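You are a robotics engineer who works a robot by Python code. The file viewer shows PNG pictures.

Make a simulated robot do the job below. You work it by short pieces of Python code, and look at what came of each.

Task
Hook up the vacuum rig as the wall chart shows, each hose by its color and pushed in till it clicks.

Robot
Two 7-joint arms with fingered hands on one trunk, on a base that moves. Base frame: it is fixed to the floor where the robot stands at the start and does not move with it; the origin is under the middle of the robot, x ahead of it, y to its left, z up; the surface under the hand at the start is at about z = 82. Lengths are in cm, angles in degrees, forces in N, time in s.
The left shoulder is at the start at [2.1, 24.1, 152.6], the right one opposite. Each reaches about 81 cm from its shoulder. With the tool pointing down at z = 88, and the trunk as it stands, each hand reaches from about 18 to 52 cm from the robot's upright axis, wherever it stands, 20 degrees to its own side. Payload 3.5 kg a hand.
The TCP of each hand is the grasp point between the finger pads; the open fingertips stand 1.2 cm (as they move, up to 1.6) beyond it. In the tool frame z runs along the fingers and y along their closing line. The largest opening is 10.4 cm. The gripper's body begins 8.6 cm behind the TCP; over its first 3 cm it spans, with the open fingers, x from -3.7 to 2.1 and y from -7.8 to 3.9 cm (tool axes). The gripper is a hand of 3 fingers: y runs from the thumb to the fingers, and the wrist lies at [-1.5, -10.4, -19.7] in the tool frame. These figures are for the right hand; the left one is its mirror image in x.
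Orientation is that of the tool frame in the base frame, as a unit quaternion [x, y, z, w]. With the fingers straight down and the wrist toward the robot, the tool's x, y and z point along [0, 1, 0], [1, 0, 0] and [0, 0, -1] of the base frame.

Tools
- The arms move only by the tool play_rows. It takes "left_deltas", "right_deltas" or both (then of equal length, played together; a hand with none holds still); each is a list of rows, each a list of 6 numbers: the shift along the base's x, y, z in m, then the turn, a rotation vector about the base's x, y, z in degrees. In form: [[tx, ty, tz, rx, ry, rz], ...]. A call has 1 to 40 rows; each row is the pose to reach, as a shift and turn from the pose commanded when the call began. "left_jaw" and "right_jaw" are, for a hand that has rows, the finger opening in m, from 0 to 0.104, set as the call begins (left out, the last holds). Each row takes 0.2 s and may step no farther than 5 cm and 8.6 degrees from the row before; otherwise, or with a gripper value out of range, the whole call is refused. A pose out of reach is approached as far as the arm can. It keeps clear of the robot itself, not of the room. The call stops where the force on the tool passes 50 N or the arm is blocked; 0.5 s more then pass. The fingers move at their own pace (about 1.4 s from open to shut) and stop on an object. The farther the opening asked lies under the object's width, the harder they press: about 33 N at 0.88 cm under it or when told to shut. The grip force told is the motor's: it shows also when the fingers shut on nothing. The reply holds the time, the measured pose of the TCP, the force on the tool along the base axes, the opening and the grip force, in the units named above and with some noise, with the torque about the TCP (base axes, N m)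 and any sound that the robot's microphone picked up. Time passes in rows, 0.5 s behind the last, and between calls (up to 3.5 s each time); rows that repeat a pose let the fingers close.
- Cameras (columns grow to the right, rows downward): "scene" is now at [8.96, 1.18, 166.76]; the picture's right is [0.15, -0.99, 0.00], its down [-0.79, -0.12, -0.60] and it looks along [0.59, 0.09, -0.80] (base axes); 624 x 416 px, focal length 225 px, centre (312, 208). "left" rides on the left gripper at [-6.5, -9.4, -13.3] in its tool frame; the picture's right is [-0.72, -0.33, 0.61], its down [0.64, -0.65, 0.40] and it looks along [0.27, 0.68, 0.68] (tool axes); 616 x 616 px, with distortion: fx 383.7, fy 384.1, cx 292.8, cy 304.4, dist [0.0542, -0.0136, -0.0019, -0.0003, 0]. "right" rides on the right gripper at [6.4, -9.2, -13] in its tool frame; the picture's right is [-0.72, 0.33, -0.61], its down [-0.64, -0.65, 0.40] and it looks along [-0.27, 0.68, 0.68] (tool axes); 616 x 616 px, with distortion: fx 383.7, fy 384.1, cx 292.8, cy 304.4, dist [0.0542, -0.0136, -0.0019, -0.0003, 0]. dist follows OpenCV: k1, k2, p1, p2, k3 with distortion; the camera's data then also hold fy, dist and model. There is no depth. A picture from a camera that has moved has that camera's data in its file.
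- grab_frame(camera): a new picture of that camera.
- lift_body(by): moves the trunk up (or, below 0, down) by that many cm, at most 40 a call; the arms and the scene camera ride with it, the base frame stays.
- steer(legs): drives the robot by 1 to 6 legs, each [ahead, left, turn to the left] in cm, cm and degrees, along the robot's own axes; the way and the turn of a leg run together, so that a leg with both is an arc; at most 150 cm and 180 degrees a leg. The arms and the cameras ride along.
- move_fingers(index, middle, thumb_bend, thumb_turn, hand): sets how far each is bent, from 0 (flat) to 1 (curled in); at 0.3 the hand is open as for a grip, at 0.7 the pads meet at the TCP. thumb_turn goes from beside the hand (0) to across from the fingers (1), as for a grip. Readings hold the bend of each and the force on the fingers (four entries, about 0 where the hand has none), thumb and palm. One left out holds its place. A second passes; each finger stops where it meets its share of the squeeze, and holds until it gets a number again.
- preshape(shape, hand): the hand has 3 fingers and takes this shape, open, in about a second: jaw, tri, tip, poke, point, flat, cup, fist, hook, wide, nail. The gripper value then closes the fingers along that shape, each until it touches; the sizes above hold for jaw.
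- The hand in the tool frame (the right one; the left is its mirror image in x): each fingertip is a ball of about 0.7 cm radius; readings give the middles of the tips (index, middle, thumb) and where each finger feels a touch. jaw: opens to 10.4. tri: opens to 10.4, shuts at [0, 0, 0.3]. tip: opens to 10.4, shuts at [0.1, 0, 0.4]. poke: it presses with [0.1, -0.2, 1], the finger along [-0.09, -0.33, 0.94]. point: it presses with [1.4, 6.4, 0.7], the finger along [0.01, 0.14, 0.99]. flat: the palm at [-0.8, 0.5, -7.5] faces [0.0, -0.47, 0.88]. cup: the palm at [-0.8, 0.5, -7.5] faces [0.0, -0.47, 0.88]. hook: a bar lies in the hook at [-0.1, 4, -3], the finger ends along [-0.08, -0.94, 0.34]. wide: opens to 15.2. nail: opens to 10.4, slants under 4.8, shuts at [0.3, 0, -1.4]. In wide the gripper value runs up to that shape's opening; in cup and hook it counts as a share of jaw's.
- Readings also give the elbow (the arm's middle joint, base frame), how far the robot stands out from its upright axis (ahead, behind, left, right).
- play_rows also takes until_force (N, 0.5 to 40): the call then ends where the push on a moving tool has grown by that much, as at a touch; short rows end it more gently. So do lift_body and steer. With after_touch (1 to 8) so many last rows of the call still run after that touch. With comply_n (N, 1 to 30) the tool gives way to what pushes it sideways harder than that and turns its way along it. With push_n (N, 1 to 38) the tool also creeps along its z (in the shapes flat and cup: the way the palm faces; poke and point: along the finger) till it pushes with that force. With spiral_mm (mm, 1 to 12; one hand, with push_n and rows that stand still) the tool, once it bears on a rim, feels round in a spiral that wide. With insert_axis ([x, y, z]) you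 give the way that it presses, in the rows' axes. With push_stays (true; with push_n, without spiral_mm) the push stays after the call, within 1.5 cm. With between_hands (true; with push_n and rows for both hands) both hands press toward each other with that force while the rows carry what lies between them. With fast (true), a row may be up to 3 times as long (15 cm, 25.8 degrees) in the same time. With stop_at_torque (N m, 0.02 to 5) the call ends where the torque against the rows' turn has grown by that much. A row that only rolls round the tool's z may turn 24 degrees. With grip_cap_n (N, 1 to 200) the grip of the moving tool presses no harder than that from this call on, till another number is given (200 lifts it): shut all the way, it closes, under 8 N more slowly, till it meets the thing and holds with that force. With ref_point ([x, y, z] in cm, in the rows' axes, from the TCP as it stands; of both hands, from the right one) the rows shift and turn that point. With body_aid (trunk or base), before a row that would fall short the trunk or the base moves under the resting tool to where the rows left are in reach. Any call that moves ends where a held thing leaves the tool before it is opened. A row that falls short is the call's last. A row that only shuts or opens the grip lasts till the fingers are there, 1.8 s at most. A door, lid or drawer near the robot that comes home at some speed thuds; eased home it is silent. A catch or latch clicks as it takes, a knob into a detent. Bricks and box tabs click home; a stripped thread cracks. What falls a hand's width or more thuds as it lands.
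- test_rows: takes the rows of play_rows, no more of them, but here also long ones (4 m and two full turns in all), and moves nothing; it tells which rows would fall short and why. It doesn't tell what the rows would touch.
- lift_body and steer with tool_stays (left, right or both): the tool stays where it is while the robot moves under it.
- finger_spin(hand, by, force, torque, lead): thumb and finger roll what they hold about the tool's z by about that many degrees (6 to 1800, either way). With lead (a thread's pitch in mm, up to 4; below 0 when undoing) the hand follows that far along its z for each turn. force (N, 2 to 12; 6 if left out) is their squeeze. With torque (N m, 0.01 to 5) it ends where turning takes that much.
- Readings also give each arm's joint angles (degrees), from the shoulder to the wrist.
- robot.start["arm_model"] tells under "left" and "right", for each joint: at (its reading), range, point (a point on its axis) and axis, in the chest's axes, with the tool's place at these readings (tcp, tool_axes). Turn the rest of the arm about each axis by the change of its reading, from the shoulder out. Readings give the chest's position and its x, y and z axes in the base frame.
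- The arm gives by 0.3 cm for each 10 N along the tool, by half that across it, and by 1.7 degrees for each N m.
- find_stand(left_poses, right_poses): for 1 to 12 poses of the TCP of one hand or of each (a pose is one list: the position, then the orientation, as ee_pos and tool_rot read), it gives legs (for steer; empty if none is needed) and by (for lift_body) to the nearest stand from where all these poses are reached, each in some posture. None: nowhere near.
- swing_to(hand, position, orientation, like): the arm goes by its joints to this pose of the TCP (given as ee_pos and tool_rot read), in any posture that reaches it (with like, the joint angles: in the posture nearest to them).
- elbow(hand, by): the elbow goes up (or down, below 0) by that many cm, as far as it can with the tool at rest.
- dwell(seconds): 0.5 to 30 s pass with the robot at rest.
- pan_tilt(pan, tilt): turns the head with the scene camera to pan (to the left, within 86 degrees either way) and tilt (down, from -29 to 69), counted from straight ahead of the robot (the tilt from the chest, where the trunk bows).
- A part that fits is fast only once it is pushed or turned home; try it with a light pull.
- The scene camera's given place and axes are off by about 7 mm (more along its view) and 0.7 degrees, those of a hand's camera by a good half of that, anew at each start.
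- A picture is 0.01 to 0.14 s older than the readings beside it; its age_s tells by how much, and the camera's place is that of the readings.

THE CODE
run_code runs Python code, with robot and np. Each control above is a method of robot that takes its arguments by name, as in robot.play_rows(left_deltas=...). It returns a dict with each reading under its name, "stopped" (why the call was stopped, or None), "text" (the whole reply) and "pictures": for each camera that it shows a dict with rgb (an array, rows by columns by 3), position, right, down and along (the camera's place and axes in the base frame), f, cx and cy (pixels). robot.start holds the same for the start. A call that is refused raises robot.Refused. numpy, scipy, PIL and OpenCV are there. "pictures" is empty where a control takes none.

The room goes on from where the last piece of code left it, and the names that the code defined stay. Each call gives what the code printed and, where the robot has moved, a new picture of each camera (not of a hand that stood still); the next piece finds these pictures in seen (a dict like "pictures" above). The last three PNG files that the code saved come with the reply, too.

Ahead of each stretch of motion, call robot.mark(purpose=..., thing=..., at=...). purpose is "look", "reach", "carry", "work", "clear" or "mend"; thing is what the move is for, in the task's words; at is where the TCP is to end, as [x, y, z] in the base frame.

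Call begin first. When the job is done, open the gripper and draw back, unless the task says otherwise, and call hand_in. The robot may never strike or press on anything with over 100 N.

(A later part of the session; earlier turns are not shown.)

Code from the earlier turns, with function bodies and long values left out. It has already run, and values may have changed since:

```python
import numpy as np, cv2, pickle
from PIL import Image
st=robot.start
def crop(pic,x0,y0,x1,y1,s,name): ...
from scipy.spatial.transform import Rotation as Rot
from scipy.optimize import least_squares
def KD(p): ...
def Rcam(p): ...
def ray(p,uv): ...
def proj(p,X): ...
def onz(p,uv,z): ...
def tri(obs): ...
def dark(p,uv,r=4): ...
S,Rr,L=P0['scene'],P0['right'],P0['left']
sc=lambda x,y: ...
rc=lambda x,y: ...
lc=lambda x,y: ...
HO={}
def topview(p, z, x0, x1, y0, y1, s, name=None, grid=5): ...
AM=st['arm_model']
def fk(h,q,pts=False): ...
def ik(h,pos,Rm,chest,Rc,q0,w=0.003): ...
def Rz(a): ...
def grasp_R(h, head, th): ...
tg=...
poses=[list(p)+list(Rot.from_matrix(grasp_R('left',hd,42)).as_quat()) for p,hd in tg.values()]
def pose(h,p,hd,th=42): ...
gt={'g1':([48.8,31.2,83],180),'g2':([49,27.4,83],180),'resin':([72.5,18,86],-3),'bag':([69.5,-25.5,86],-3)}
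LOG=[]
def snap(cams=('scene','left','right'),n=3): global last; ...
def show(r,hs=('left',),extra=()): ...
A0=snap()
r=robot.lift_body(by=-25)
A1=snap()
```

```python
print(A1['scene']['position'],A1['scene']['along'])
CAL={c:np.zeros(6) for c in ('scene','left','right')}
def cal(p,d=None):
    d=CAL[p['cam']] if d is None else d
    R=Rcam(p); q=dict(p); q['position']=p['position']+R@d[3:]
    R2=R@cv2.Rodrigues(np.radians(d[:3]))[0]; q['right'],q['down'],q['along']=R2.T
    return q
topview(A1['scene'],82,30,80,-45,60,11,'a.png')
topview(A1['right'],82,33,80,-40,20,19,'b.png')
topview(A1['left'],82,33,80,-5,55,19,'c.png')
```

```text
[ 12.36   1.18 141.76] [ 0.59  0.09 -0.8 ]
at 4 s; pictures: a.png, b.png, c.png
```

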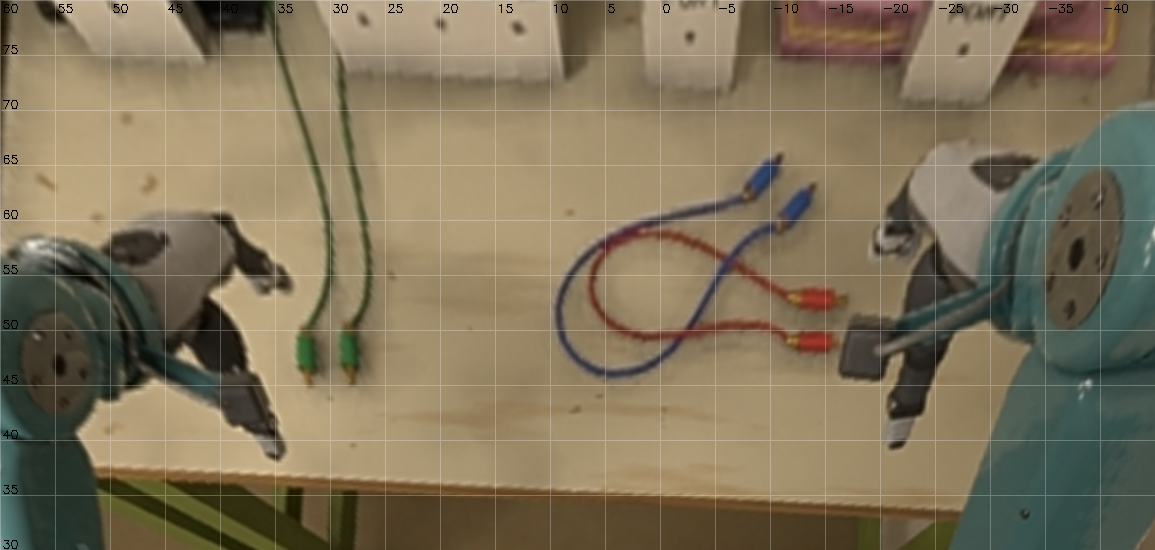

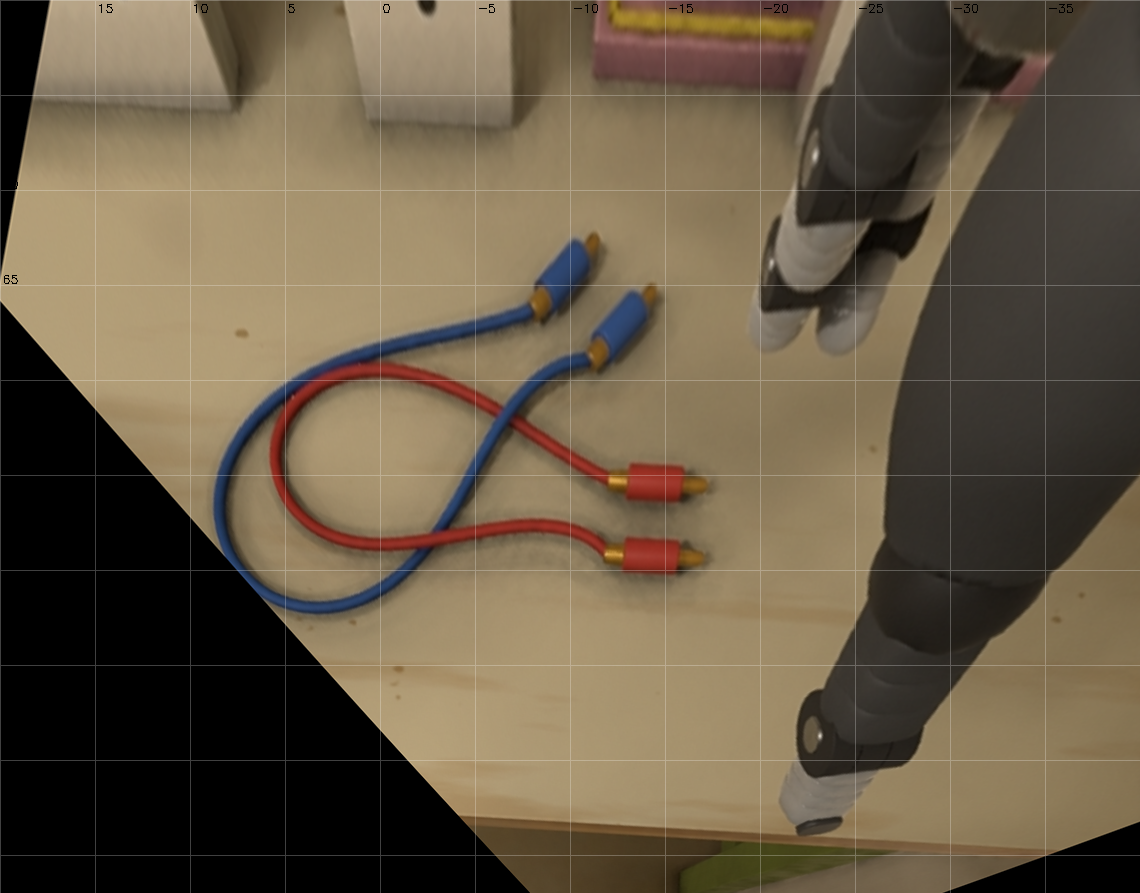

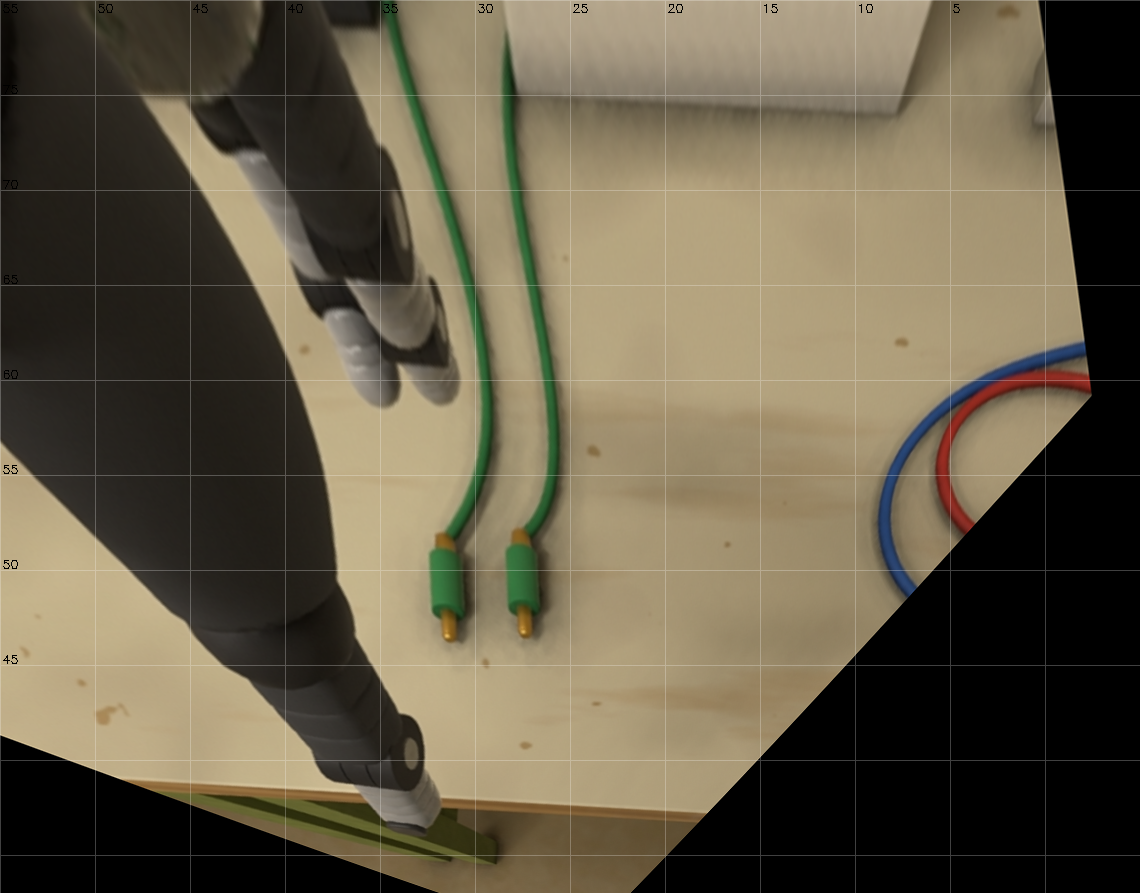

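```python
from scipy import ndimage as ndi
LM={'out':[75.5,24.4,85.9],'resin':[75.1,17.8,85.9],'test':[74.7,11.2,86.0],'gauge':[73.3,-3.1,86.5],'pump':[76,45,86.5],'bag':[71.9,-25.3,86.5]}
SP=[(62.0,7.6),(56.3,23.8),(51.4,16.8),(40.8,27.4),(45.1,29.5),(61.6,39),(79.3,2),(44.8,-0.9),(56.4,-25.9),(47.4,-35.6),(70.8,47.8),(68.3,-28.5),(47.3,1.5),(43,23.6),(66.4,25.3),(44.1,50.7),(43.3,-0.9),(48.7,-36.9)]
for i,s in enumerate(SP): LM['s%d'%i]=[s[0],s[1],82.0]
LM={k:np.array(v,float) for k,v in LM.items()}
def blob(p,uv,rad,search,hole):
    g=p['rgb'].astype(float); g=g.mean(2) if hole else g[...,2]*.6+g[...,1]*.4
    Hh,W=g.shape; m=int(search+3*rad+4)
    x,y=int(round(uv[0])),int(round(uv[1]))
    if not(4+rad<x<W-4-rad and 4+rad<y<Hh-4-rad): return None
    gp=np.pad(g,m,mode='edge'); w=gp[y:y+2*m+1,x:x+2*m+1]
    bg=ndi.median_filter(w,size=int(4*rad+5)|1); d=(bg-w)/(bg+5); ds=ndi.gaussian_filter(d,max(.7,rad*.5))
    yy,xx=np.mgrid[-m:m+1,-m:m+1]; rr=np.hypot(xx+x-uv[0],yy+y-uv[1])
    iy,ix=np.unravel_index(np.argmax(np.where(rr<=search,ds,-9)),ds.shape)
    if rr[iy,ix]>search-1 or ds[iy,ix]<(0.12 if hole else 0.05): return None
    lab,n=ndi.label(ndi.gaussian_filter(d,.5)>0.4*ds[iy,ix]); l=lab[iy,ix]
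    if l==0: return None
    M=lab==l
    if M.sum()>np.pi*(1.8*rad+1.5)**2: return None
    ring=ndi.binary_dilation(M,iterations=4)&~ndi.binary_dilation(M,iterations=2)
    if w[ring].std()/w[ring].mean()>(0.16 if hole else .07) or w[ring].mean()<60: return None
    wt=np.clip(d-0.25*ds[iy,ix],0,None)*ndi.binary_dilation(M)
    return np.array([(wt*xx).sum()/wt.sum()+x,(wt*yy).sum()/wt.sum()+y])
OBS={}
def detect(ids,search=6):
    for i in ids:
        p=LOG[i]; pc=cal(p)
        for k,X in LM.items():
            c=(X-pc['position'])@Rcam(pc)
            if c[2]<3 or np.hypot(c[0],c[1])/c[2]>1.6: continue
            hole=not(k[0]=='s')
            uv=blob(p,proj(pc,X),p['f']*(0.4 if hole else .3)/c[2],search if p['cam']!='scene' else min(search,4.5),hole)
            if uv is not None: OBS[(i,k)]=uv
            else: OBS.pop((i,k),None)
ZT=82.0; VIEW={}
def ba(verbose=True):
    global ZT
    cnt={}
    for (i,k) in OBS: cnt[k]=cnt.get(k,0)+1
    keys=[k for k in LM if cnt.get(k,0)>=1]; cams=list(CAL); ids=sorted({i for i,k in OBS})
    x0=np.r_[np.concatenate([CAL[c] for c in cams]),ZT,np.concatenate([LM[k] for k in keys]),np.concatenate([VIEW.get(i,np.zeros(6)) for i in ids])]
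    L0={k:LM[k].copy() for k in keys}; n0=19+3*len(keys)
    per={i:[k for (j,k) in OBS if j==i] for i in ids}
    def f(x):
        C={c:x[6*j:6*j+6] for j,c in enumerate(cams)}; P={k:x[19+3*j:22+3*j] for j,k in enumerate(keys)}; r=[]
        for j,i in enumerate(ids):
            p=LOG[i]; v=x[n0+6*j:n0+6*j+6]; pc=cal(p,C[p['cam']]+v)
            e=(proj(pc,[P[k] for k in per[i]]).reshape(-1,2)-[OBS[(i,k)] for k in per[i]]).ravel()/0.35
            r.append(np.sign(e)*np.sqrt(4*np.log1p(e*e/4)))
            r.append(v/np.array([.06]*3+[.03]*3))
        for c in cams: r.append(C[c]/(np.array([.45]*3+[.45,.45,.7]) if c=='scene' else np.array([.28]*3+[.28,.28,.4])))
        for k in keys:
            r.append((P[k]-L0[k])/5)
            if k[0]=='s': r.append([(P[k][2]-x[18])/.02])
        r.append([(x[18]-82)/.6])
        r.append([(P['out'][2]-P['resin'][2])/.01,(P['test'][2]-P['resin'][2])/.01]); r.append((P['out']+P['test']-2*P['resin'])/.01)
        return np.concatenate(r)
    s=least_squares(f,x0,max_nfev=30); x=s.x
    cov=np.linalg.inv(s.jac.T@s.jac); sd=np.sqrt(np.diag(cov))
    for j,c in enumerate(cams): CAL[c]=x[6*j:6*j+6]; print(c,CAL[c],'+-',sd[6*j:6*j+6])
    ZT=x[18]; print('table',ZT.round(2),sd[18].round(2))
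    for j,k in enumerate(keys):
        LM[k]=x[19+3*j:22+3*j]
        if k[0]!='s': print(k,LM[k],'+-',sd[19+3*j:22+3*j],cnt[k])
    for j,i in enumerate(ids):
        VIEW[i]=x[n0+6*j:n0+6*j+6]; pc=cal(LOG[i],CAL[LOG[i]['cam']]+VIEW[i])
        e={k:np.linalg.norm(proj(pc,LM[k])-OBS[(i,k)]) for k in per[i]}
        if verbose is True or (verbose and i in verbose): print(i,LOG[i]['cam'],len(e),'med %.2f'%np.median(list(e.values())),VIEW[i],{k:round(v,1) for k,v in e.items() if v>1},[k for k in e if k[0]!='s'])
CAL['scene']=np.array([0,0,0,0,0,0.])
detect([1,2,4,5],9)
for k,o in HO.items():
    for p,uv in o:
        if p is S and k!='pump': OBS[(0,k)]=uv
for k,uv in {'out':(363,20),'resin':(441,24),'test':(518,28),'gauge':(690,36),'bag':(963,49),'s0':(570,212),'s1':(392,274),'s10':(126,118)}.items():
    u=proj(LOG[3],[80-uv[1]/11,60-uv[0]/11,82]); OBS[(3,k)]=dark(LOG[3],u,2)
ba()
detect(range(6),4); ba()
```

```text
scene [ 0.5   0.22  0.13  0.34 -0.47  1.16] +- [0.22 0.21 0.21 0.32 0.33 0.31]
left [-0.05 -0.06 -0.05 -0.11 -0.03  0.5 ] +- [0.15 0.14 0.15 0.21 0.21 0.25]
right [ 0.13  0.03 -0.07 -0.02  0.27 -0.87] +- [0.19 0.17 0.17 0.21 0.22 0.25]
table 81.73 0.24
out [75.11 24.57 86.22] +- [0.27 0.25 0.24] 5
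resin [74.74 18.08 86.22] +- [0.27 0.24 0.24] 5
test [74.37 11.58 86.22] +- [0.27 0.24 0.24] 6
gauge [73.45 -2.89 86.31] +- [0.29 0.24 0.25] 5
pump [75.95 45.36 86.64] +- [3.22 1.8  3.39] 1
bag [ 71.48 -25.48  87.11] +- [0.81 0.4  0.92] 2
0 scene 4 med 0.16 [-0.    0.    0.01  0.    0.   -0.  ] {} ['out', 'resin', 'test', 'gauge']
1 left 15 med 0.08 [-0.03  0.01 -0.03  0.01 -0.    0.01] {} ['out', 'resin', 'test', 'gauge', 'pump']
2 right 8 med 0.15 [ 0.02  0.03  0.03  0.01 -0.   -0.  ] {} ['out', 'resin', 'test', 'gauge', 'bag']
3 scene 8 med 0.11 [ 0.01  0.   -0.    0.   -0.    0.  ] {} ['out', 'resin', 'test', 'gauge', 'bag']
4 left 12 med 0.05 [ 0.02 -0.02  0.03 -0.01  0.   -0.01] {} ['out', 'resin', 'test']
5 right 7 med 0.00 [-0.02 -0.03 -0.03 -0.01  0.01 -0.  ] {} ['test', 'gauge']
scene [ 0.38  0.19  0.12  0.41 -0.61  1.06] +- [0.18 0.19 0.18 0.29 0.29 0.28]
left [-0.08 -0.09 -0.08 -0.05 -0.03  0.51] +- [0.15 0.13 0.15 0.2  0.2  0.25]
right [ 0.06  0.04 -0.04 -0.08  0.22 -0.89] +- [0.17 0.16 0.16 0.21 0.21 0.25]
table 81.74 0.23
out [75.09 24.57 86.2 ] +- [0.26 0.24 0.24] 4
resin [74.72 18.08 86.2 ] +- [0.26 0.24 0.24] 5
test [74.35 11.58 86.2 ] +- [0.26 0.24 0.24] 6
gauge [73.43 -2.89 86.28] +- [0.27 0.24 0.25] 5
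pump [76.06 45.45 86.43] +- [0.7  0.45 0.71] 2
bag [ 71.2  -25.38  87.37] +- [0.78 0.39 0.88] 2
0 scene 6 med 0.13 [-0.    0.    0.01  0.    0.   -0.  ] {} ['resin', 'test', 'gauge']
1 left 15 med 0.07 [-0.03  0.02 -0.03  0.01  0.    0.01] {} ['out', 'resin', 'test', 'gauge', 'pump']
2 right 8 med 0.16 [ 0.02  0.03  0.02  0.01 -0.   -0.01] {} ['out', 'resin', 'test', 'gauge', 'bag']
3 scene 11 med 0.10 [ 0.01  0.   -0.01  0.   -0.    0.  ] {'s7': np.float64(1.4)} ['out', 'resin', 'test', 'gauge', 'bag', 'pump']
4 left 12 med 0.06 [ 0.03 -0.02  0.03 -0.01 -0.   -0.01] {} ['out', 'resin', 'test']
5 right 8 med 0.09 [-0.02 -0.03 -0.02 -0.01  0.    0.  ] {} ['test', 'gauge']
at 4 s; pictures: none, as the robot has not moved
```

```python
HD=-3.26
CUR={h:(np.array(r[h+'_ee_pos']),Rot.from_quat(r[h+'_tool_rot']).as_matrix()) for h in ('left','right')}
def delta(p0,R0,p,R): return [float(v) for v in np.r_[(np.array(p)-p0)/100,Rot.from_matrix(R@R0.T).as_rotvec(degrees=True)]]
def axisv(hd): return np.array([np.cos(np.radians(hd)),np.sin(np.radians(hd)),0])
def teststand(h,bx,by,bh,seq):
    B=np.array([bx,by,0]);Rb=Rz(bh)
    rows=[delta(*CUR[h],Rb.T@(np.array(p)-B),Rb.T@grasp_R(h,hd,th)) for n,p,hd,th in seq]
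    t=robot.test_rows(**{h+'_deltas':rows}); print((bx,by,bh),t['text'])
TH=42
def port(k,back=2.0): return LM[k]-back*axisv(HD)
seq=[]
for a,b in (('b1','out'),('r2','test'),('b2','pump'),('r1','gauge')):
    p,hd=tg[a]; p=np.array(p,float)
    seq+=[(a+'up',p+[0,0,8],hd,TH),(a,p,hd,TH),(a+'up',p+[0,0,8],hd,TH),(b+'pre',port(b,7),HD,TH),(b,port(b,1.2),HD,TH),(b+'pre',port(b,7)+[0,0,6],HD,TH)]
print([(i+1,s[0]) for i,s in enumerate(seq)])
for s in [(17.5,-6.5,-10),(16,-5,-12),(16,-7,-5),(15,-3,-15),(18,-8,0)]:
    teststand('left',*s,seq)
```

```text
[(1, 'b1up'), (2, 'b1'), (3, 'b1up'), (4, 'outpre'), (5, 'out'), (6, 'outpre'), (7, 'r2up'), (8, 'r2'), (9, 'r2up'), (10, 'testpre'), (11, 'test'), (12, 'testpre'), (13, 'b2up'), (14, 'b2'), (15, 'b2up'), (16, 'pumppre'), (17, 'pump'), (18, 'pumppre'), (19, 'r1up'), (20, 'r1'), (21, 'r1up'), (22, 'gaugepre'), (23, 'gauge'), (24, 'gaugepre')]
Traceback (most recent call last):
  File "code9", line 18, in <module>
    teststand('left',*s,seq)
    ~~~~~~~~~^^^^^^^^^^^^^^^
  File "code9", line 9, in teststand
    t=robot.test_rows(**{h+'_deltas':rows}); print((bx,by,bh),t['text'])
Refused: row 22 goes too far
at 4 s; pictures: scene
```

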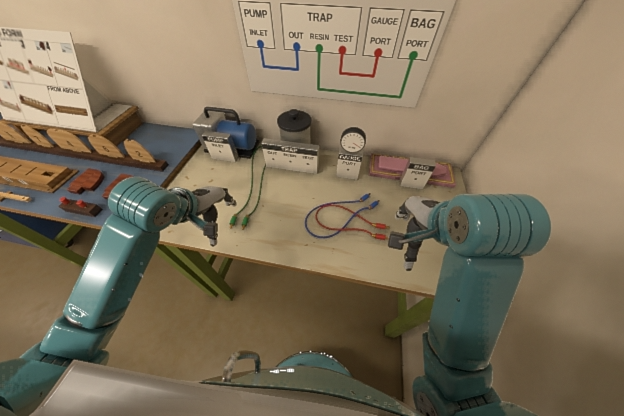

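```python
for s in [(17.5,-6.5,-10),(16,-5,-12),(16,-7,-5),(15,-3,-15)]:
    teststand('left',*s,seq[:12]); teststand('left',*s,seq[12:])
```

```text
(17.5, -6.5, -10) every row is in reach
left fingertips at the last pose, as now bent (base frame): [[45.8, 32.7, 92.4], [44.6, 32.7, 91.2], [46.7, 21.0, 92.0]]
(17.5, -6.5, -10) every row is in reach
left fingertips at the last pose, as now bent (base frame): [[47.4, 18.3, 92.5], [46.2, 18.3, 91.2], [48.3, 6.6, 92.1]]
(16, -5, -12) every row is in reach
left fingertips at the last pose, as now bent (base frame): [[46.4, 33.1, 92.4], [45.2, 33.1, 91.2], [47.7, 21.5, 92.0]]
(16, -5, -12) every row is in reach
left fingertips at the last pose, as now bent (base frame): [[48.5, 18.8, 92.5], [47.3, 18.7, 91.2], [49.8, 7.2, 92.1]]
(16, -7, -5) every row is in reach
left fingertips at the last pose, as now bent (base frame): [[49.9, 29.2, 92.4], [48.7, 29.3, 91.2], [49.8, 17.5, 92.0]]
(16, -7, -5) every row is in reach
left fingertips at the last pose, as now bent (base frame): [[50.3, 14.7, 92.5], [49.1, 14.8, 91.2], [50.1, 3.0, 92.1]]
(15, -3, -15) every row is in reach
left fingertips at the last pose, as now bent (base frame): [[46.1, 33.9, 92.4], [44.9, 33.7, 91.2], [48.0, 22.3, 92.0]]
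(15, -3, -15) every row is in reach
left fingertips at the last pose, as now bent (base frame): [[49.0, 19.6, 92.5], [47.8, 19.5, 91.2], [50.9, 8.1, 92.1]]
at 4 s; pictures: scene
```

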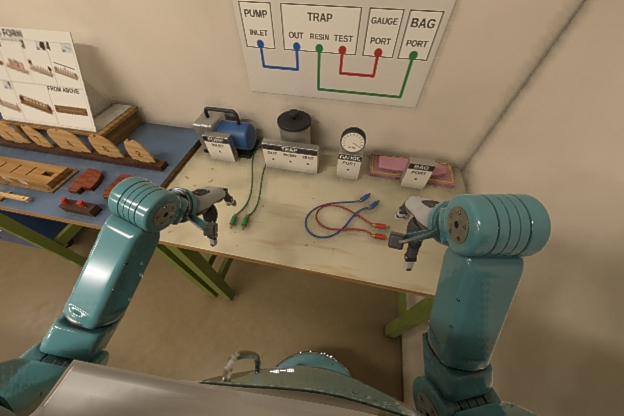

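```python
robot.mark(purpose='reach',thing='blue hose',at=[62.2,13.4,94.6])
r=robot.steer(legs=[[16.4,-3.3,-12]])
show(r,('left','right'),('chest','stands','robot x','trunk','head'))
A2=snap()
ids=[p['id'] for p in A2.values()]
detect(ids,8); ba(ids)
```

```text
t 5.5 stopped None
  left ee_pos=[61.82, 13.6, 94.59] tool_rot=[0.777, 0.63, 0.0, -0.001] ft_force=[0.0, -0.4, 0.0] moment=[0.0, -0.05, 0.0] grip_width=10.38 grasp_force=0.2 fingertips=[[-0.6, 5.83, 0.38], [1.09, 5.88, 0.42], [-0.03, -5.95, 0.21]] finger forces=[0.1, 0.0, 0.0, 0.0, 0.1, 0.0] joint angles=[5.2, 27.2, -3.7, 130.0, 19.3, -89.6, 19.8] elbow=[31.37, 30.53, 100.58]
  right ee_pos=[50.66, -26.82, 100.99] tool_rot=[0.777, 0.629, -0.014, -0.018] ft_force=[-0.4, 1.1, 0.3] moment=[0.0, -0.02, 0.01] grip_width=10.36 grasp_force=0.1 fingertips=[[0.64, 5.83, 0.37], [-1.12, 5.92, 0.36], [0.0, -5.83, 0.22]] finger forces=[0.0, 0.1, 0.0, 0.1, 0.0, 0.0] joint angles=[15.1, -6.8, -17.0, 137.0, -14.2, -115.1, 7.1] elbow=[24.25, -26.7, 98.76]
  > trunk travel left (down, up): [-37.2, 38.3]
  > robot x, y, heading: [15.74, -4.79, -11.9]
  > stands out: [48.9, 24.0, 44.5, 29.9]
  > chest position: [18.42, -5.4, 127.78]
  > chest axes: [[0.9755, -0.2062, -0.0769], [0.2068, 0.9784, -0.0001], [0.0752, -0.0158, 0.997]]
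  > head pan, tilt: [8.7, 53.3]
snap {'scene': 6, 'left': 7, 'right': 8}
scene [ 0.47  0.2   0.22  0.36 -0.51  1.29] +- [0.14 0.15 0.13 0.23 0.23 0.22]
left [ 0.03 -0.1  -0.08  0.    0.02  0.54] +- [0.12 0.11 0.11 0.18 0.19 0.23]
right [ 0.02  0.09 -0.07 -0.01  0.24 -1.05] +- [0.13 0.14 0.13 0.18 0.17 0.21]
table 81.79 0.22
out [75.02 24.49 86.29] +- [0.25 0.21 0.23] 4
resin [74.65 18.01 86.29] +- [0.24 0.21 0.23] 6
test [74.29 11.53 86.29] +- [0.23 0.2  0.23] 8
gauge [73.39 -2.94 86.37] +- [0.22 0.2  0.23] 7
pump [76.22 45.43 86.3 ] +- [0.29 0.25 0.25] 3
bag [ 72.06 -25.84  86.37] +- [0.37 0.22 0.4 ] 4
6 scene 14 med 0.11 [ 0.03 -0.04  0.01 -0.01 -0.01  0.01] {} ['test', 'gauge', 'bag']
7 left 6 med 0.10 [-0.05  0.02  0.01  0.01  0.02  0.01] {} ['resin', 'test', 'gauge', 'pump']
8 right 3 med 0.09 [-0.02  0.02 -0.01  0.01  0.01  0.  ] {} ['bag']
at 6 s; pictures: scene, right, left
```

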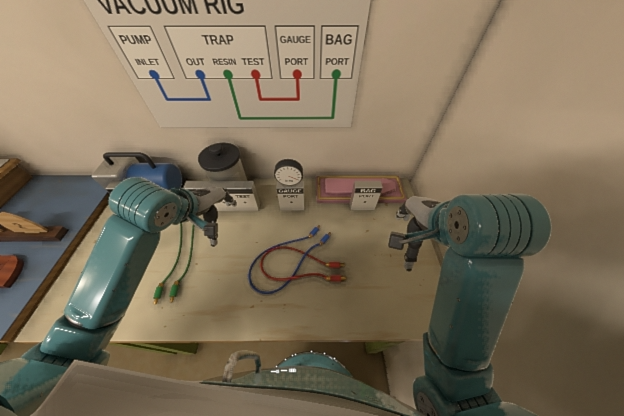

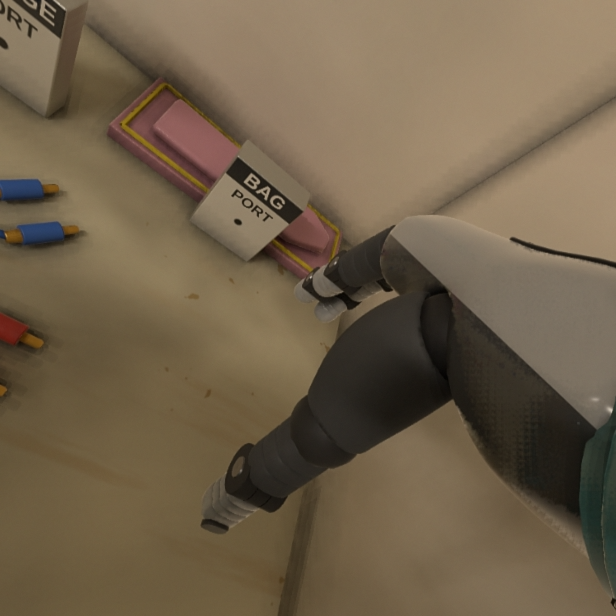

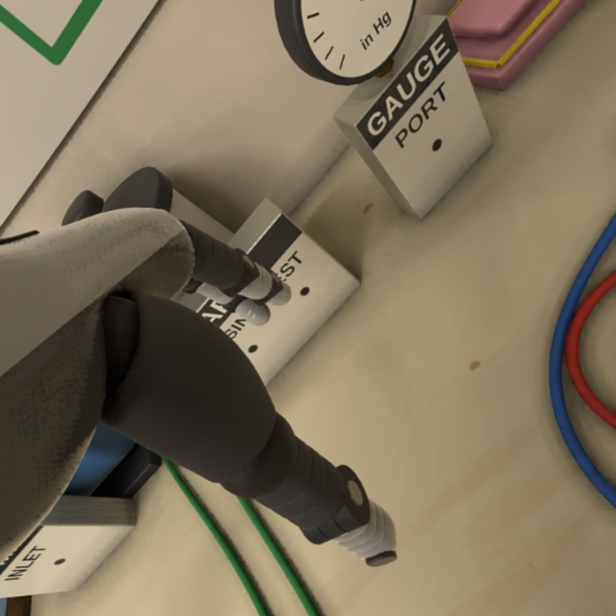

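```python
crop(LOG[4],295,305,405,415,8,'a.png')
crop(LOG[8],0,160,110,270,8,'b.png')
crop(LOG[5],185,200,295,360,6,'c.png')
for i,pts in {4:[(325,372),(340,396),(316,355),(400,400),(255,312),(150,400)],8:[(25,190),(50,188),(100,250)],5:[(220,333),(233,345),(245,220),(310,290)]}.items():
    hsv=cv2.cvtColor(LOG[i]['rgb'],cv2.COLOR_RGB2HSV)
    print(i,[(tuple(LOG[i]['rgb'][y,x].tolist()),tuple(hsv[y,x].tolist())) for x,y in pts])
```

```text
4 [((50, 103, 54), (62, 131, 103)), ((128, 89, 27), (18, 201, 128)), ((125, 93, 32), (20, 190, 125)), ((180, 163, 127), (20, 75, 180)), ((104, 99, 91), (18, 32, 104)), ((32, 29, 23), (20, 72, 32))]
8 [((45, 66, 104), (109, 145, 104)), ((133, 90, 26), (18, 205, 133)), ((147, 129, 97), (19, 87, 147))]
5 [((156, 55, 43), (3, 185, 156)), ((137, 94, 30), (18, 199, 137)), ((44, 66, 105), (109, 148, 105)), ((38, 33, 26), (18, 81, 38))]
at 6 s; pictures: a.png, b.png, c.png
```

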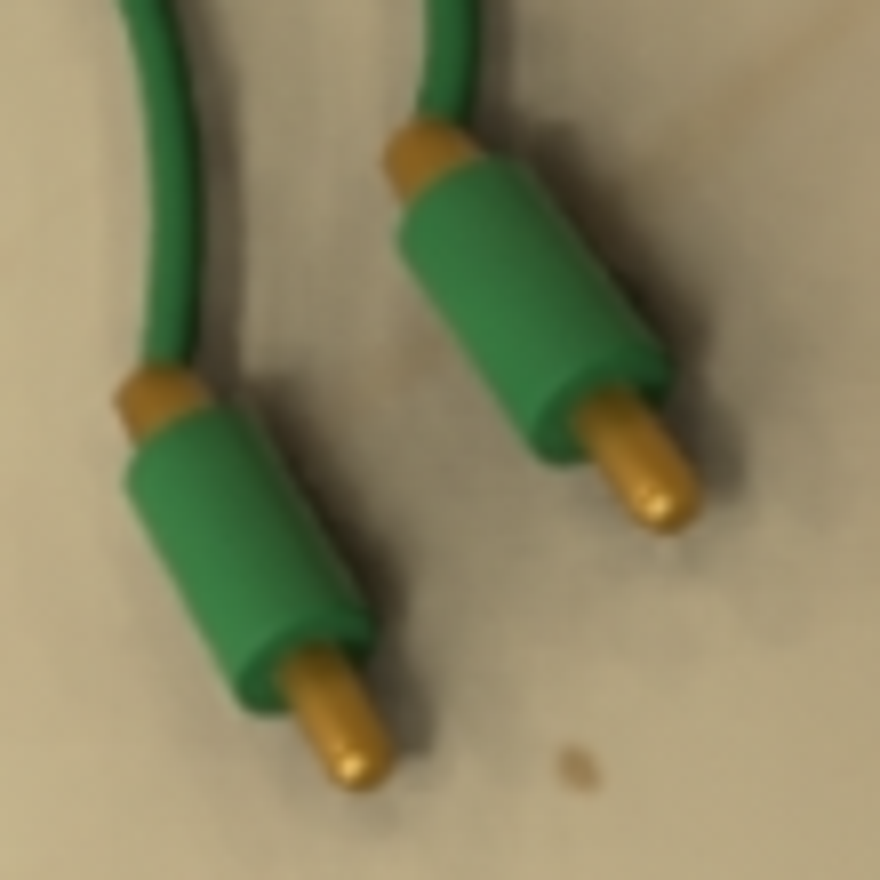

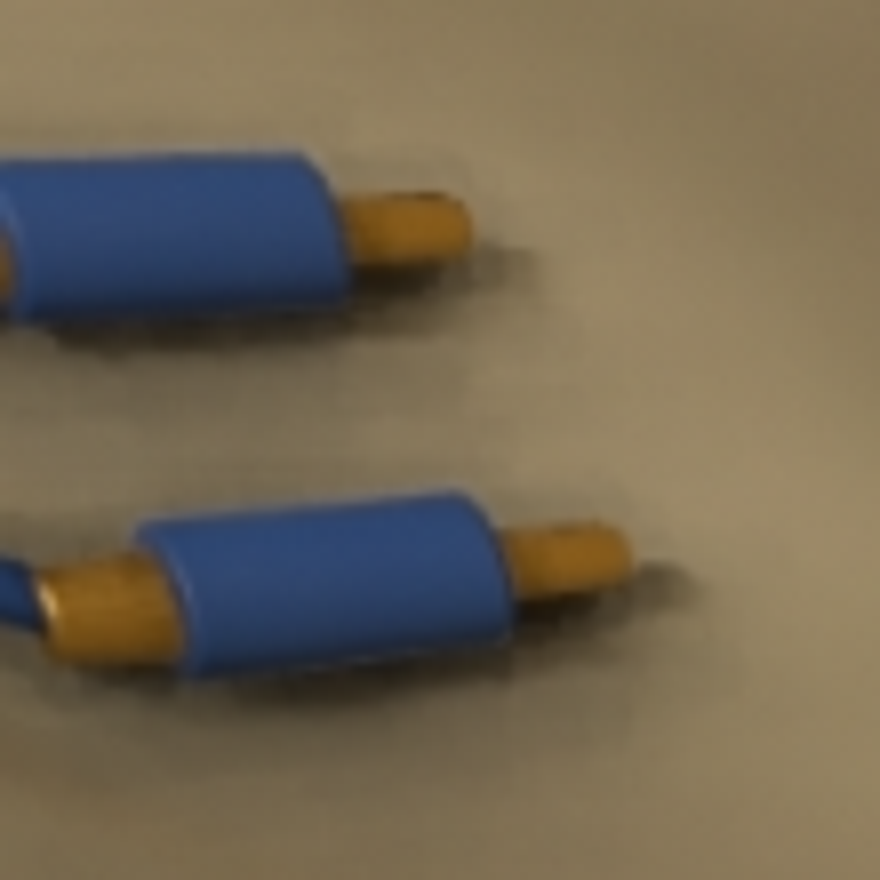

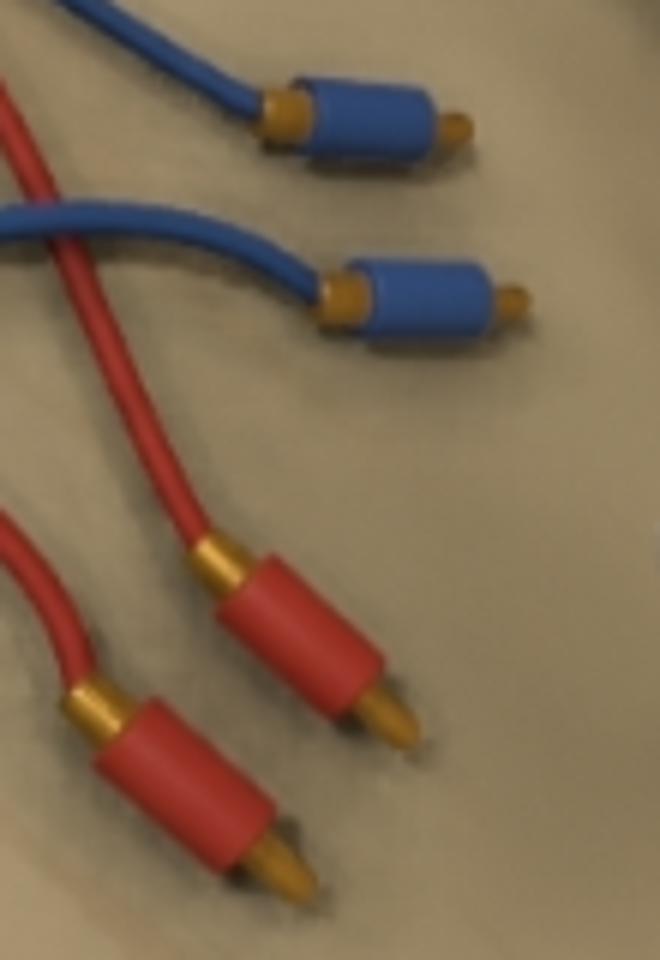

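```python
DIM=np.array([0.8,2.8,0.37,1.5,0.5,1.0]) # R,L,rt,Lt,rf,Lf
CH={'red':np.array([.61,.215,.17]),'green':np.array([.24,.5,.26]),'blue':np.array([.21,.31,.48])}
BR=np.array([.52,.365,.115]);BG=np.array([.39,.345,.265])
def classes(rgb,col):
    c=rgb.astype(float)+1; c=c/c.sum(-1,keepdims=True)-BG
    s=CH[col]-BG;b=BR-BG
    if col=='blue':
        fs=c@s/(s@s); fb=c@b/(b@b)
    else:
        A=np.linalg.pinv(np.array([s,b]).T); f=c@A.T; fs,fb=f[...,0],f[...,1]
    return np.clip((fs-.15)/.7,0,1),np.clip((fb-.15)/.7,0,1)
def hitcyl(o,d,c,a,r,s0,s1):
    oc=o-c; oa=oc@a; da=d@a; op=oc-oa*a; dp=d-da[...,None]*a
    A=(dp*dp).sum(-1);B=dp@op;C=op@op-r*r; disc=B*B-A*C; sq=np.sqrt(np.clip(disc,0,None))
    t0=(-B-sq)/A;t1=(-B+sq)/A; da=np.where(np.abs(da)<1e-9,1e-9,da)
    u0=(s0-oa)/da;u1=(s1-oa)/da
    tn=np.maximum(t0,np.minimum(u0,u1));tf=np.minimum(t1,np.maximum(u0,u1))
    return np.where((disc>0)&(tn<tf),tn,np.inf)
def hitsph(o,d,c,r):
    oc=o-c;B=d@oc;disc=B*B-(oc@oc-r*r); return np.where(disc>0,-B-np.sqrt(np.clip(disc,0,None)),np.inf)
def calv(p): return cal(p,CAL[p['cam']]+VIEW.get(p['id'],0))
class ROI:
    def __init__(s,p,c,a,col,ss=3,pad=6,mask=None):
        s.p=pc=calv(p); s.ss=ss
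        uv=proj(pc,[c+a*t for t in(-2.6,3.1)]); rr=p['f']*1.0/((c-pc['position'])@pc['along'])+pad
        Hh,W=p['rgb'].shape[:2]
        s.x0,s.y0=np.maximum(np.floor(uv.min(0)-rr),0).astype(int); s.x1,s.y1=np.minimum(np.ceil(uv.max(0)+rr),[W,Hh]).astype(int)
        xs=s.x0-.5+(np.arange((s.x1-s.x0)*ss)+.5)/ss; ys=s.y0-.5+(np.arange((s.y1-s.y0)*ss)+.5)/ss
        g=np.stack(np.meshgrid(xs,ys),-1); K,D=KD(pc)
        n=cv2.undistortPoints(g.reshape(-1,1,2),K,D).reshape(g.shape); d=np.concatenate([n,np.ones(g.shape[:2]+(1,))],-1)@Rcam(pc).T
        s.d=d/np.linalg.norm(d,axis=-1,keepdims=True); s.o=pc['position']
        s.rgb=p['rgb'][s.y0:s.y1,s.x0:s.x1]; s.fs,s.fb=classes(s.rgb,col)
        s.w=np.ones(s.fs.shape) if mask is None else 1.-mask[s.y0:s.y1,s.x0:s.x1]
    def hard(s,c,a,D):
        R,L,rt,Lt,rf,Lf=D
        ts=hitcyl(s.o,s.d,c,a,R,-L/2,L/2)
        tb=np.minimum(np.minimum(hitcyl(s.o,s.d,c,a,rt,L/2,L/2+Lt-rt),hitsph(s.o,s.d,c+a*(L/2+Lt-rt),rt)),hitcyl(s.o,s.d,c,a,rf,-L/2-Lf,-L/2))
        return (ts<tb),(tb<=ts)&np.isfinite(tb)
    def res(s,c,a,D,sig=.6):
        out=[]
        for m,f in zip(s.hard(c,a,D),(s.fs,s.fb)):
            m=cv2.resize(m.astype(np.float32),(s.x1-s.x0,s.y1-s.y0),interpolation=cv2.INTER_AREA)
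            e=(cv2.GaussianBlur(m,(0,0),.6)-f)*s.w
            out.append(cv2.GaussianBlur(e,(0,0),sig).ravel())
        return np.concatenate(out)
    def vis(s,c,a,D,size=420):
        k=size/max(s.rgb.shape[:2]); im=cv2.resize((s.rgb*(.55+.45*s.w[...,None])).astype(np.uint8),None,fx=k,fy=k,interpolation=cv2.INTER_CUBIC)
        for m,cl in zip(s.hard(c,a,D),((255,255,255),(255,0,255))):
            mm=cv2.resize(m.astype(np.float32),im.shape[1::-1])>.5
            cv2.drawContours(im,cv2.findContours(mm.astype(np.uint8),cv2.RETR_LIST,cv2.CHAIN_APPROX_NONE)[0],-1,cl,1)
        o=np.zeros((size+2,size+2,3),np.uint8);o[:im.shape[0],:im.shape[1]]=im;return o
def avec(hd,el): 
    hd,el=np.radians([hd,el]);return np.array([np.cos(hd)*np.cos(el),np.sin(hd)*np.cos(el),np.sin(el)])
def lm(f,x,steps,it=12):
    x=np.array(x,float);steps=np.array(steps,float)
    for sig in (2.5,1.2,.6):
        for _ in range(it):
            r=f(x,sig);J=np.array([(f(x+np.eye(len(x))[j]*steps[j],sig)-f(x-np.eye(len(x))[j]*steps[j],sig))/2 for j in range(len(x))]).T
            dx=-np.linalg.solve(J.T@J+1e-3*np.eye(len(x)),J.T@r); dx=dx/max(1,np.abs(dx).max()/10); x=x+dx*steps
            if np.abs(dx).max()<.15:break
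    return x
def fitplug(ids,c,hd,col,zfix=True,dims=False,masks={},el=0,name=None,sz=.03,sel=1.):
    c=np.array(c,float); rois=[ROI(LOG[i],c,avec(hd,el),col,mask=masks.get(i)) for i in ids]
    z0=ZT+DIM[0] if zfix else c[2]
    def f(x,sig):
        D=x[5:] if dims else DIM
        return np.concatenate([q.res(x[:3],avec(x[3],x[4]),D,sig) for q in rois]+[[(x[2]-z0)/sz*.5,(x[4]-el)/sel*.5]])
    x=lm(f,np.r_[c,hd,el,DIM if dims else []],[.02,.02,.02,.7,.7]+([.015]*6 if dims else []))
    D=x[5:] if dims else DIM
    im=np.hstack([q.vis(x[:3],avec(x[3],x[4]),D) for q in rois])
    if name: Image.fromarray(im).save(name)
    return x,im
PL={};ims=[]
for n,ids,c,hd,col in [('g1',[1,4],[48.6,31.4,82.6],180,'green'),('g2',[1,4],[48.7,27.5,82.6],180,'green'),('b2',[5,8],[61.7,-12.2,82.6],-45,'blue'),('r2',[2,5],[49.9,-13.8,82.6],-90,'red')]:
    x,im=fitplug(ids,c,hd,col,dims=True,sz=.3);print(n,x);ims.append(im)
Image.fromarray(np.vstack([np.hstack(ims[:2]),np.hstack(ims[2:])])).save('a.png')
```

```text
g1 [ 49.04  31.29  82.55 182.96  -0.71   0.73   2.74   0.34   1.38   0.39   1.01]
g2 [ 49.29  27.46  82.49 182.99  -0.98   0.74   2.75   0.35   1.39   0.41   0.98]
b2 [ 61.81 -12.49  82.7  -41.44  -0.09   0.74   2.79   0.36   1.41   0.48   0.81]
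r2 [ 49.92 -14.12  82.57 -92.76  -0.07   0.77   2.8    0.38   1.39   0.47   0.98]
at 6 s; pictures: a.png
```

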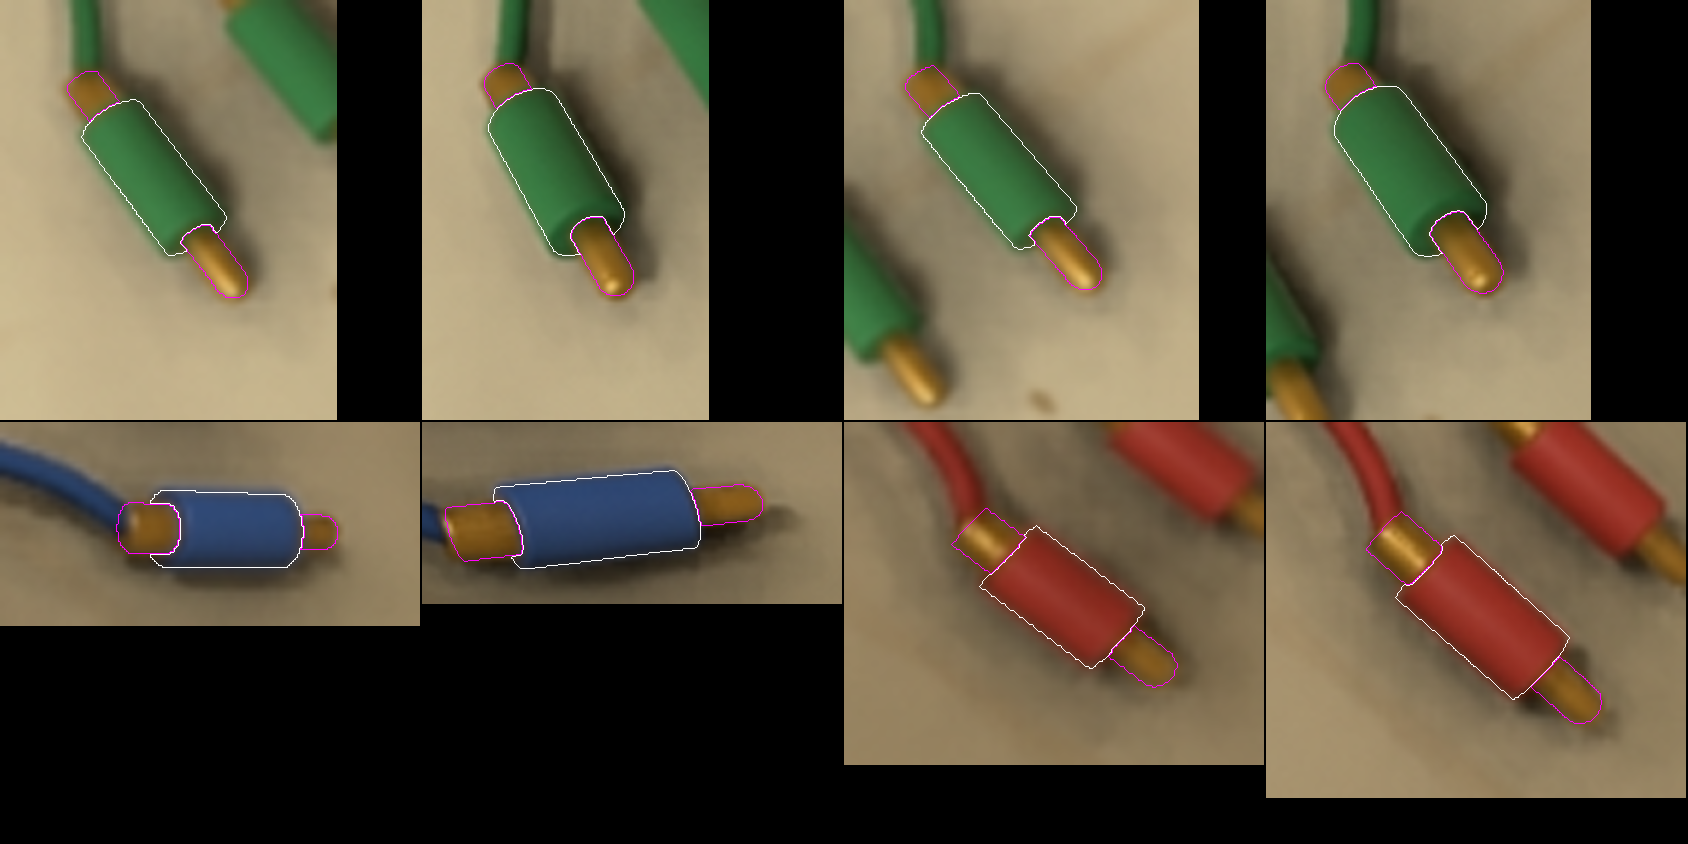

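```python
DIM=np.array([0.75,2.8,0.365,1.4,0.47,1.0])
for n,ids,c,hd,col in [('b1',[2,5,8],[64.6,-9.6,82.6],-42,'blue'),('b2',[2,5,8],[61.8,-12.5,82.6],-42,'blue'),('r1',[2,5,8],[53.8,-14.3,82.6],-93,'red'),('r2',[2,5],[49.9,-14.1,82.6],-93,'red'),('g1',[1,4],[49,31.3,82.6],183,'green'),('g2',[1,4],[49.3,27.5,82.6],183,'green')]:
    PL[n],im=fitplug(ids,c,hd,col,sz=.1);print(n,PL[n])
robot.mark(purpose='reach',thing='blue hose',at=[64.0,-9.0,88.0])
r=robot.preshape(shape='tip',hand='left'); show(r); print(r['left_bend'])
A3=snap(('left',))
```

```text
b1 [ 64.45  -9.48  82.72 -41.    -1.28]
b2 [ 61.91 -12.49  82.58 -41.71   0.52]
r1 [ 53.71 -14.3   82.65 -93.     0.14]
r2 [ 49.91 -14.12  82.59 -92.9    0.18]
g1 [ 49.07  31.33  82.45 183.48   0.98]
g2 [ 49.28  27.46  82.46 183.27   0.77]
t 6.4 stopped None
  left ee_pos=[61.86, 13.51, 94.55] tool_rot=[0.777, 0.63, 0.0, -0.001] ft_force=[0.9, 0.0, -0.4] moment=[0.02, 0.02, 0.01] grip_width=9.84 grasp_force=0.2 fingertips=[[-0.06, 5.81, 0.32], [0.95, -0.46, -4.16], [-0.03, -5.95, 0.21]] finger forces=[0.1, 0.0, 0.0, 0.1, 0.1, 0.1] joint angles=[5.2, 27.2, -3.7, 130.0, 19.3, -89.5, 19.8] elbow=[31.37, 30.53, 100.58]
[0.31, 0.9, 0.3, 0.97]
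snap {'left': 9}
at 6 s; pictures: scene, left
```

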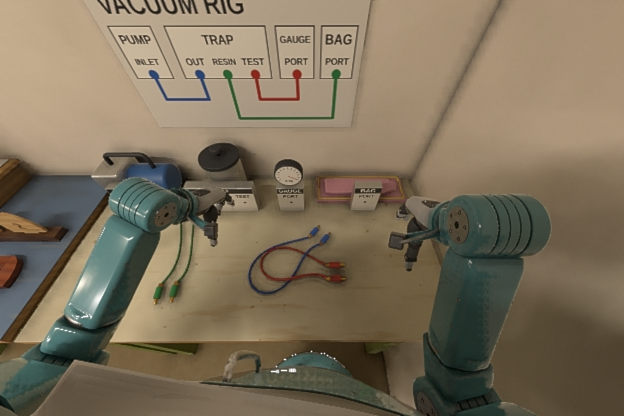

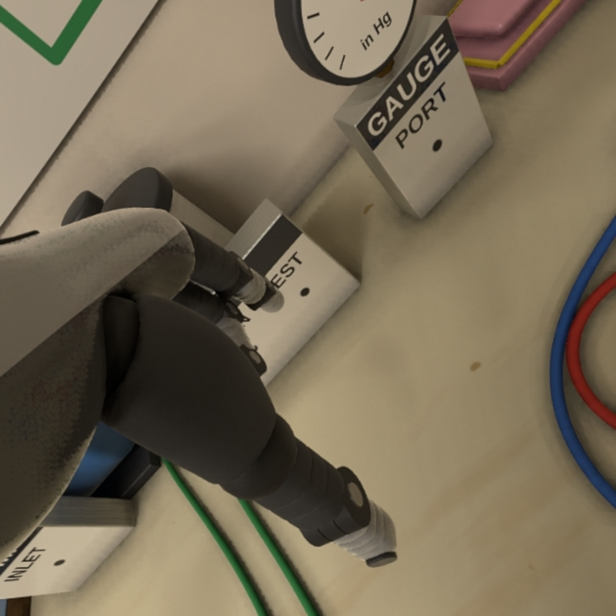

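```python
from scipy.interpolate import CubicSpline, PchipInterpolator
from scipy.spatial.transform import Slerp, RotationSpline
MT={'left':[],'right':[]}
def addmount(r):
    for h in MT:
        if h in r.get('pictures',{}) and h+'_ee_pos' in r:
            p=r['pictures'][h]; R=Rot.from_quat(r[h+'_tool_rot']).as_matrix()
            MT[h].append((R.T@(p['position']-np.array(r[h+'_ee_pos'])),R.T@Rcam(p)))
addmount(st)
def mount(h): return np.mean([m[0] for m in MT[h]],0),Rot.from_matrix([m[1] for m in MT[h]]).mean().as_matrix()
def toolpose(p):
    t,M=mount(p['cam']); R=Rcam(p)@M.T; return p['position']-R@t,R
def now(h,n=2):
    ps=[robot.grab_frame(camera=h)['pictures'][h] for i in range(n)]
    q=[toolpose(dict(p,cam=h)) for p in ps]
    return np.mean([a for a,b in q],0),Rot.from_matrix([b for a,b in q]).mean().as_matrix()
def path(p0,R0,wps,vmax=3.5,wmax=7.0,nmin=3,n=None,ease=True):
    # smooth path through waypoints (pos,R); gives poses, one a row
    P=np.array([p0]+[w[0] for w in wps],float); Rs=Rot.from_matrix([R0]+[w[1] for w in wps])
    seg=np.maximum(np.linalg.norm(np.diff(P,axis=0),axis=1)/vmax,np.degrees((Rs[1:]*Rs[:-1].inv()).magnitude())/wmax)+1e-3
    T=np.r_[0,np.cumsum(seg)]
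    fp=PchipInterpolator(T,P) if len(T)>2 else (lambda t:P[0]+np.outer(t/T[-1],P[1]-P[0]))
    fr=Slerp(T,Rs)
    tt=np.linspace(0,T[-1],400); PP=fp(tt); RR=fr(np.clip(tt,0,T[-1]))
    ds=np.maximum(np.linalg.norm(np.diff(PP,axis=0),axis=1)/vmax,np.degrees((RR[1:]*RR[:-1].inv()).magnitude())/wmax)+1e-6
    s=np.r_[0,np.cumsum(ds)]
    N=n or max(nmin,int(np.ceil(s[-1]+(2 if ease else 0))))
    v=np.ones(N)
    if ease and N>=5: v[0]=v[-1]=.33; v[1]=v[-2]=.7
    u=np.cumsum(v)/v.sum()*s[-1]; t=np.clip(np.interp(u,s,tt),0,T[-1])
    return list(zip(fp(t),fr(t).as_matrix()))
def go(h,wps,jaw=None,hold=0,test=True,vmax=3.5,wmax=7.0,nmin=3,n=None,ease=True,base=None,quiet=False,**kw):
    p0,R0=base or now(h)
    rows=[delta(p0,R0,p,R) for p,R in path(p0,R0,wps,vmax,wmax,nmin,n,ease)]; rows+=[rows[-1]]*hold
    if test:
        t=robot.test_rows(**{h+'_deltas':rows})
        if not t['text'].startswith('every row'): print(t['text']); raise RuntimeError('reach')
    if jaw is not None: kw[h+'_jaw']=jaw
    r=robot.play_rows(**{h+'_deltas':rows},**kw); addmount(r)
    if not quiet: print(len(rows),'rows'); show(r,(h,))
    return r
TH=40
PIN={'left':np.array([-0.05,0,0.45]),'right':np.array([0.05,0,0.45])}
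def grasp_pose(h,x,up=0,back=0.15,th=None):
    R=grasp_R(h,x[3],th or TH); c=np.array([x[0],x[1],ZT+0.75])-back*axisv(x[3])+[0,0,up]
    return c-R@PIN[h],R
print(mount('left'),mount('right'))
p,R=grasp_pose('left',PL['b1'],4.5)
robot.mark(purpose='reach',thing='blue hose',at=list(grasp_pose('left',PL['b1'])[0]))
p0,R0=now('left')
mid=(p0*.35+p*.65+[-1.5,0,1.5],Slerp([0,1],Rot.from_matrix([R0,R]))(.7).as_matrix())
r=go('left',[mid,(p,R)],jaw=0.025)
A=snap(); ids=[q['id'] for q in A.values()]; detect(ids,8); ba(ids)
```

```text
(array([ -6.62,  -9.35, -13.2 ]), array([[-0.72,  0.64,  0.27],
       [-0.33, -0.65,  0.68],
       [ 0.61,  0.4 ,  0.68]])) (array([  6.38,  -9.25, -13.08]), array([[-0.72, -0.64, -0.27],
       [ 0.33, -0.65,  0.68],
       [-0.61,  0.4 ,  0.68]]))
13 rows
t 9.5 stopped None
  left ee_pos=[64.02, -9.36, 87.16] tool_rot=[0.33, 0.879, -0.121, 0.322] ft_force=[-0.4, 0.9, 0.4] moment=[0.02, -0.02, 0.02] grip_width=2.64 grasp_force=0.0 fingertips=[[0.02, 1.87, 0.46], [0.89, -0.38, -4.75], [0.02, -2.11, 0.24]] finger forces=[0.0, 0.0, 0.0, 0.0, 0.0, 0.0] joint angles=[12.4, 1.1, -43.6, 97.5, -40.5, -78.6, 119.0] elbow=[31.12, 14.94, 97.85]
  > left joints allow a turn about the tool's z of: [360.0, -10.0]
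snap {'scene': 10, 'left': 11, 'right': 12}
scene [ 0.5   0.25  0.29  0.25 -0.61  1.21] +- [0.12 0.11 0.09 0.15 0.16 0.19]
left [ 0.06 -0.12 -0.05 -0.13 -0.02  0.55] +- [0.09 0.08 0.08 0.07 0.09 0.21]
right [-0.02  0.11  0.    0.03  0.12 -1.14] +- [0.11 0.12 0.1  0.15 0.12 0.17]
table 81.88 0.2
out [75.15 24.55 86.39] +- [0.14 0.1  0.21] 6
resin [74.77 18.06 86.39] +- [0.14 0.09 0.21] 8
test [74.39 11.58 86.39] +- [0.14 0.08 0.21] 10
gauge [73.52 -2.91 86.42] +- [0.14 0.07 0.21] 9
pump [76.36 45.5  86.41] +- [0.18 0.15 0.23] 4
bag [ 72.21 -25.87  86.35] +- [0.31 0.11 0.35] 6
10 scene 18 med 0.07 [ 0.02 -0.02  0.01 -0.01 -0.    0.  ] {'s13': np.float64(6.3)} ['out', 'resin', 'test', 'gauge', 'pump', 'bag']
11 left 4 med 0.06 [-0.   -0.01  0.   -0.    0.    0.  ] {} ['out', 'resin', 'test', 'gauge']
12 right 3 med 0.12 [ 0.06 -0.01  0.01 -0.   -0.02 -0.  ] {} ['bag']
at 10 s; pictures: scene, left
```

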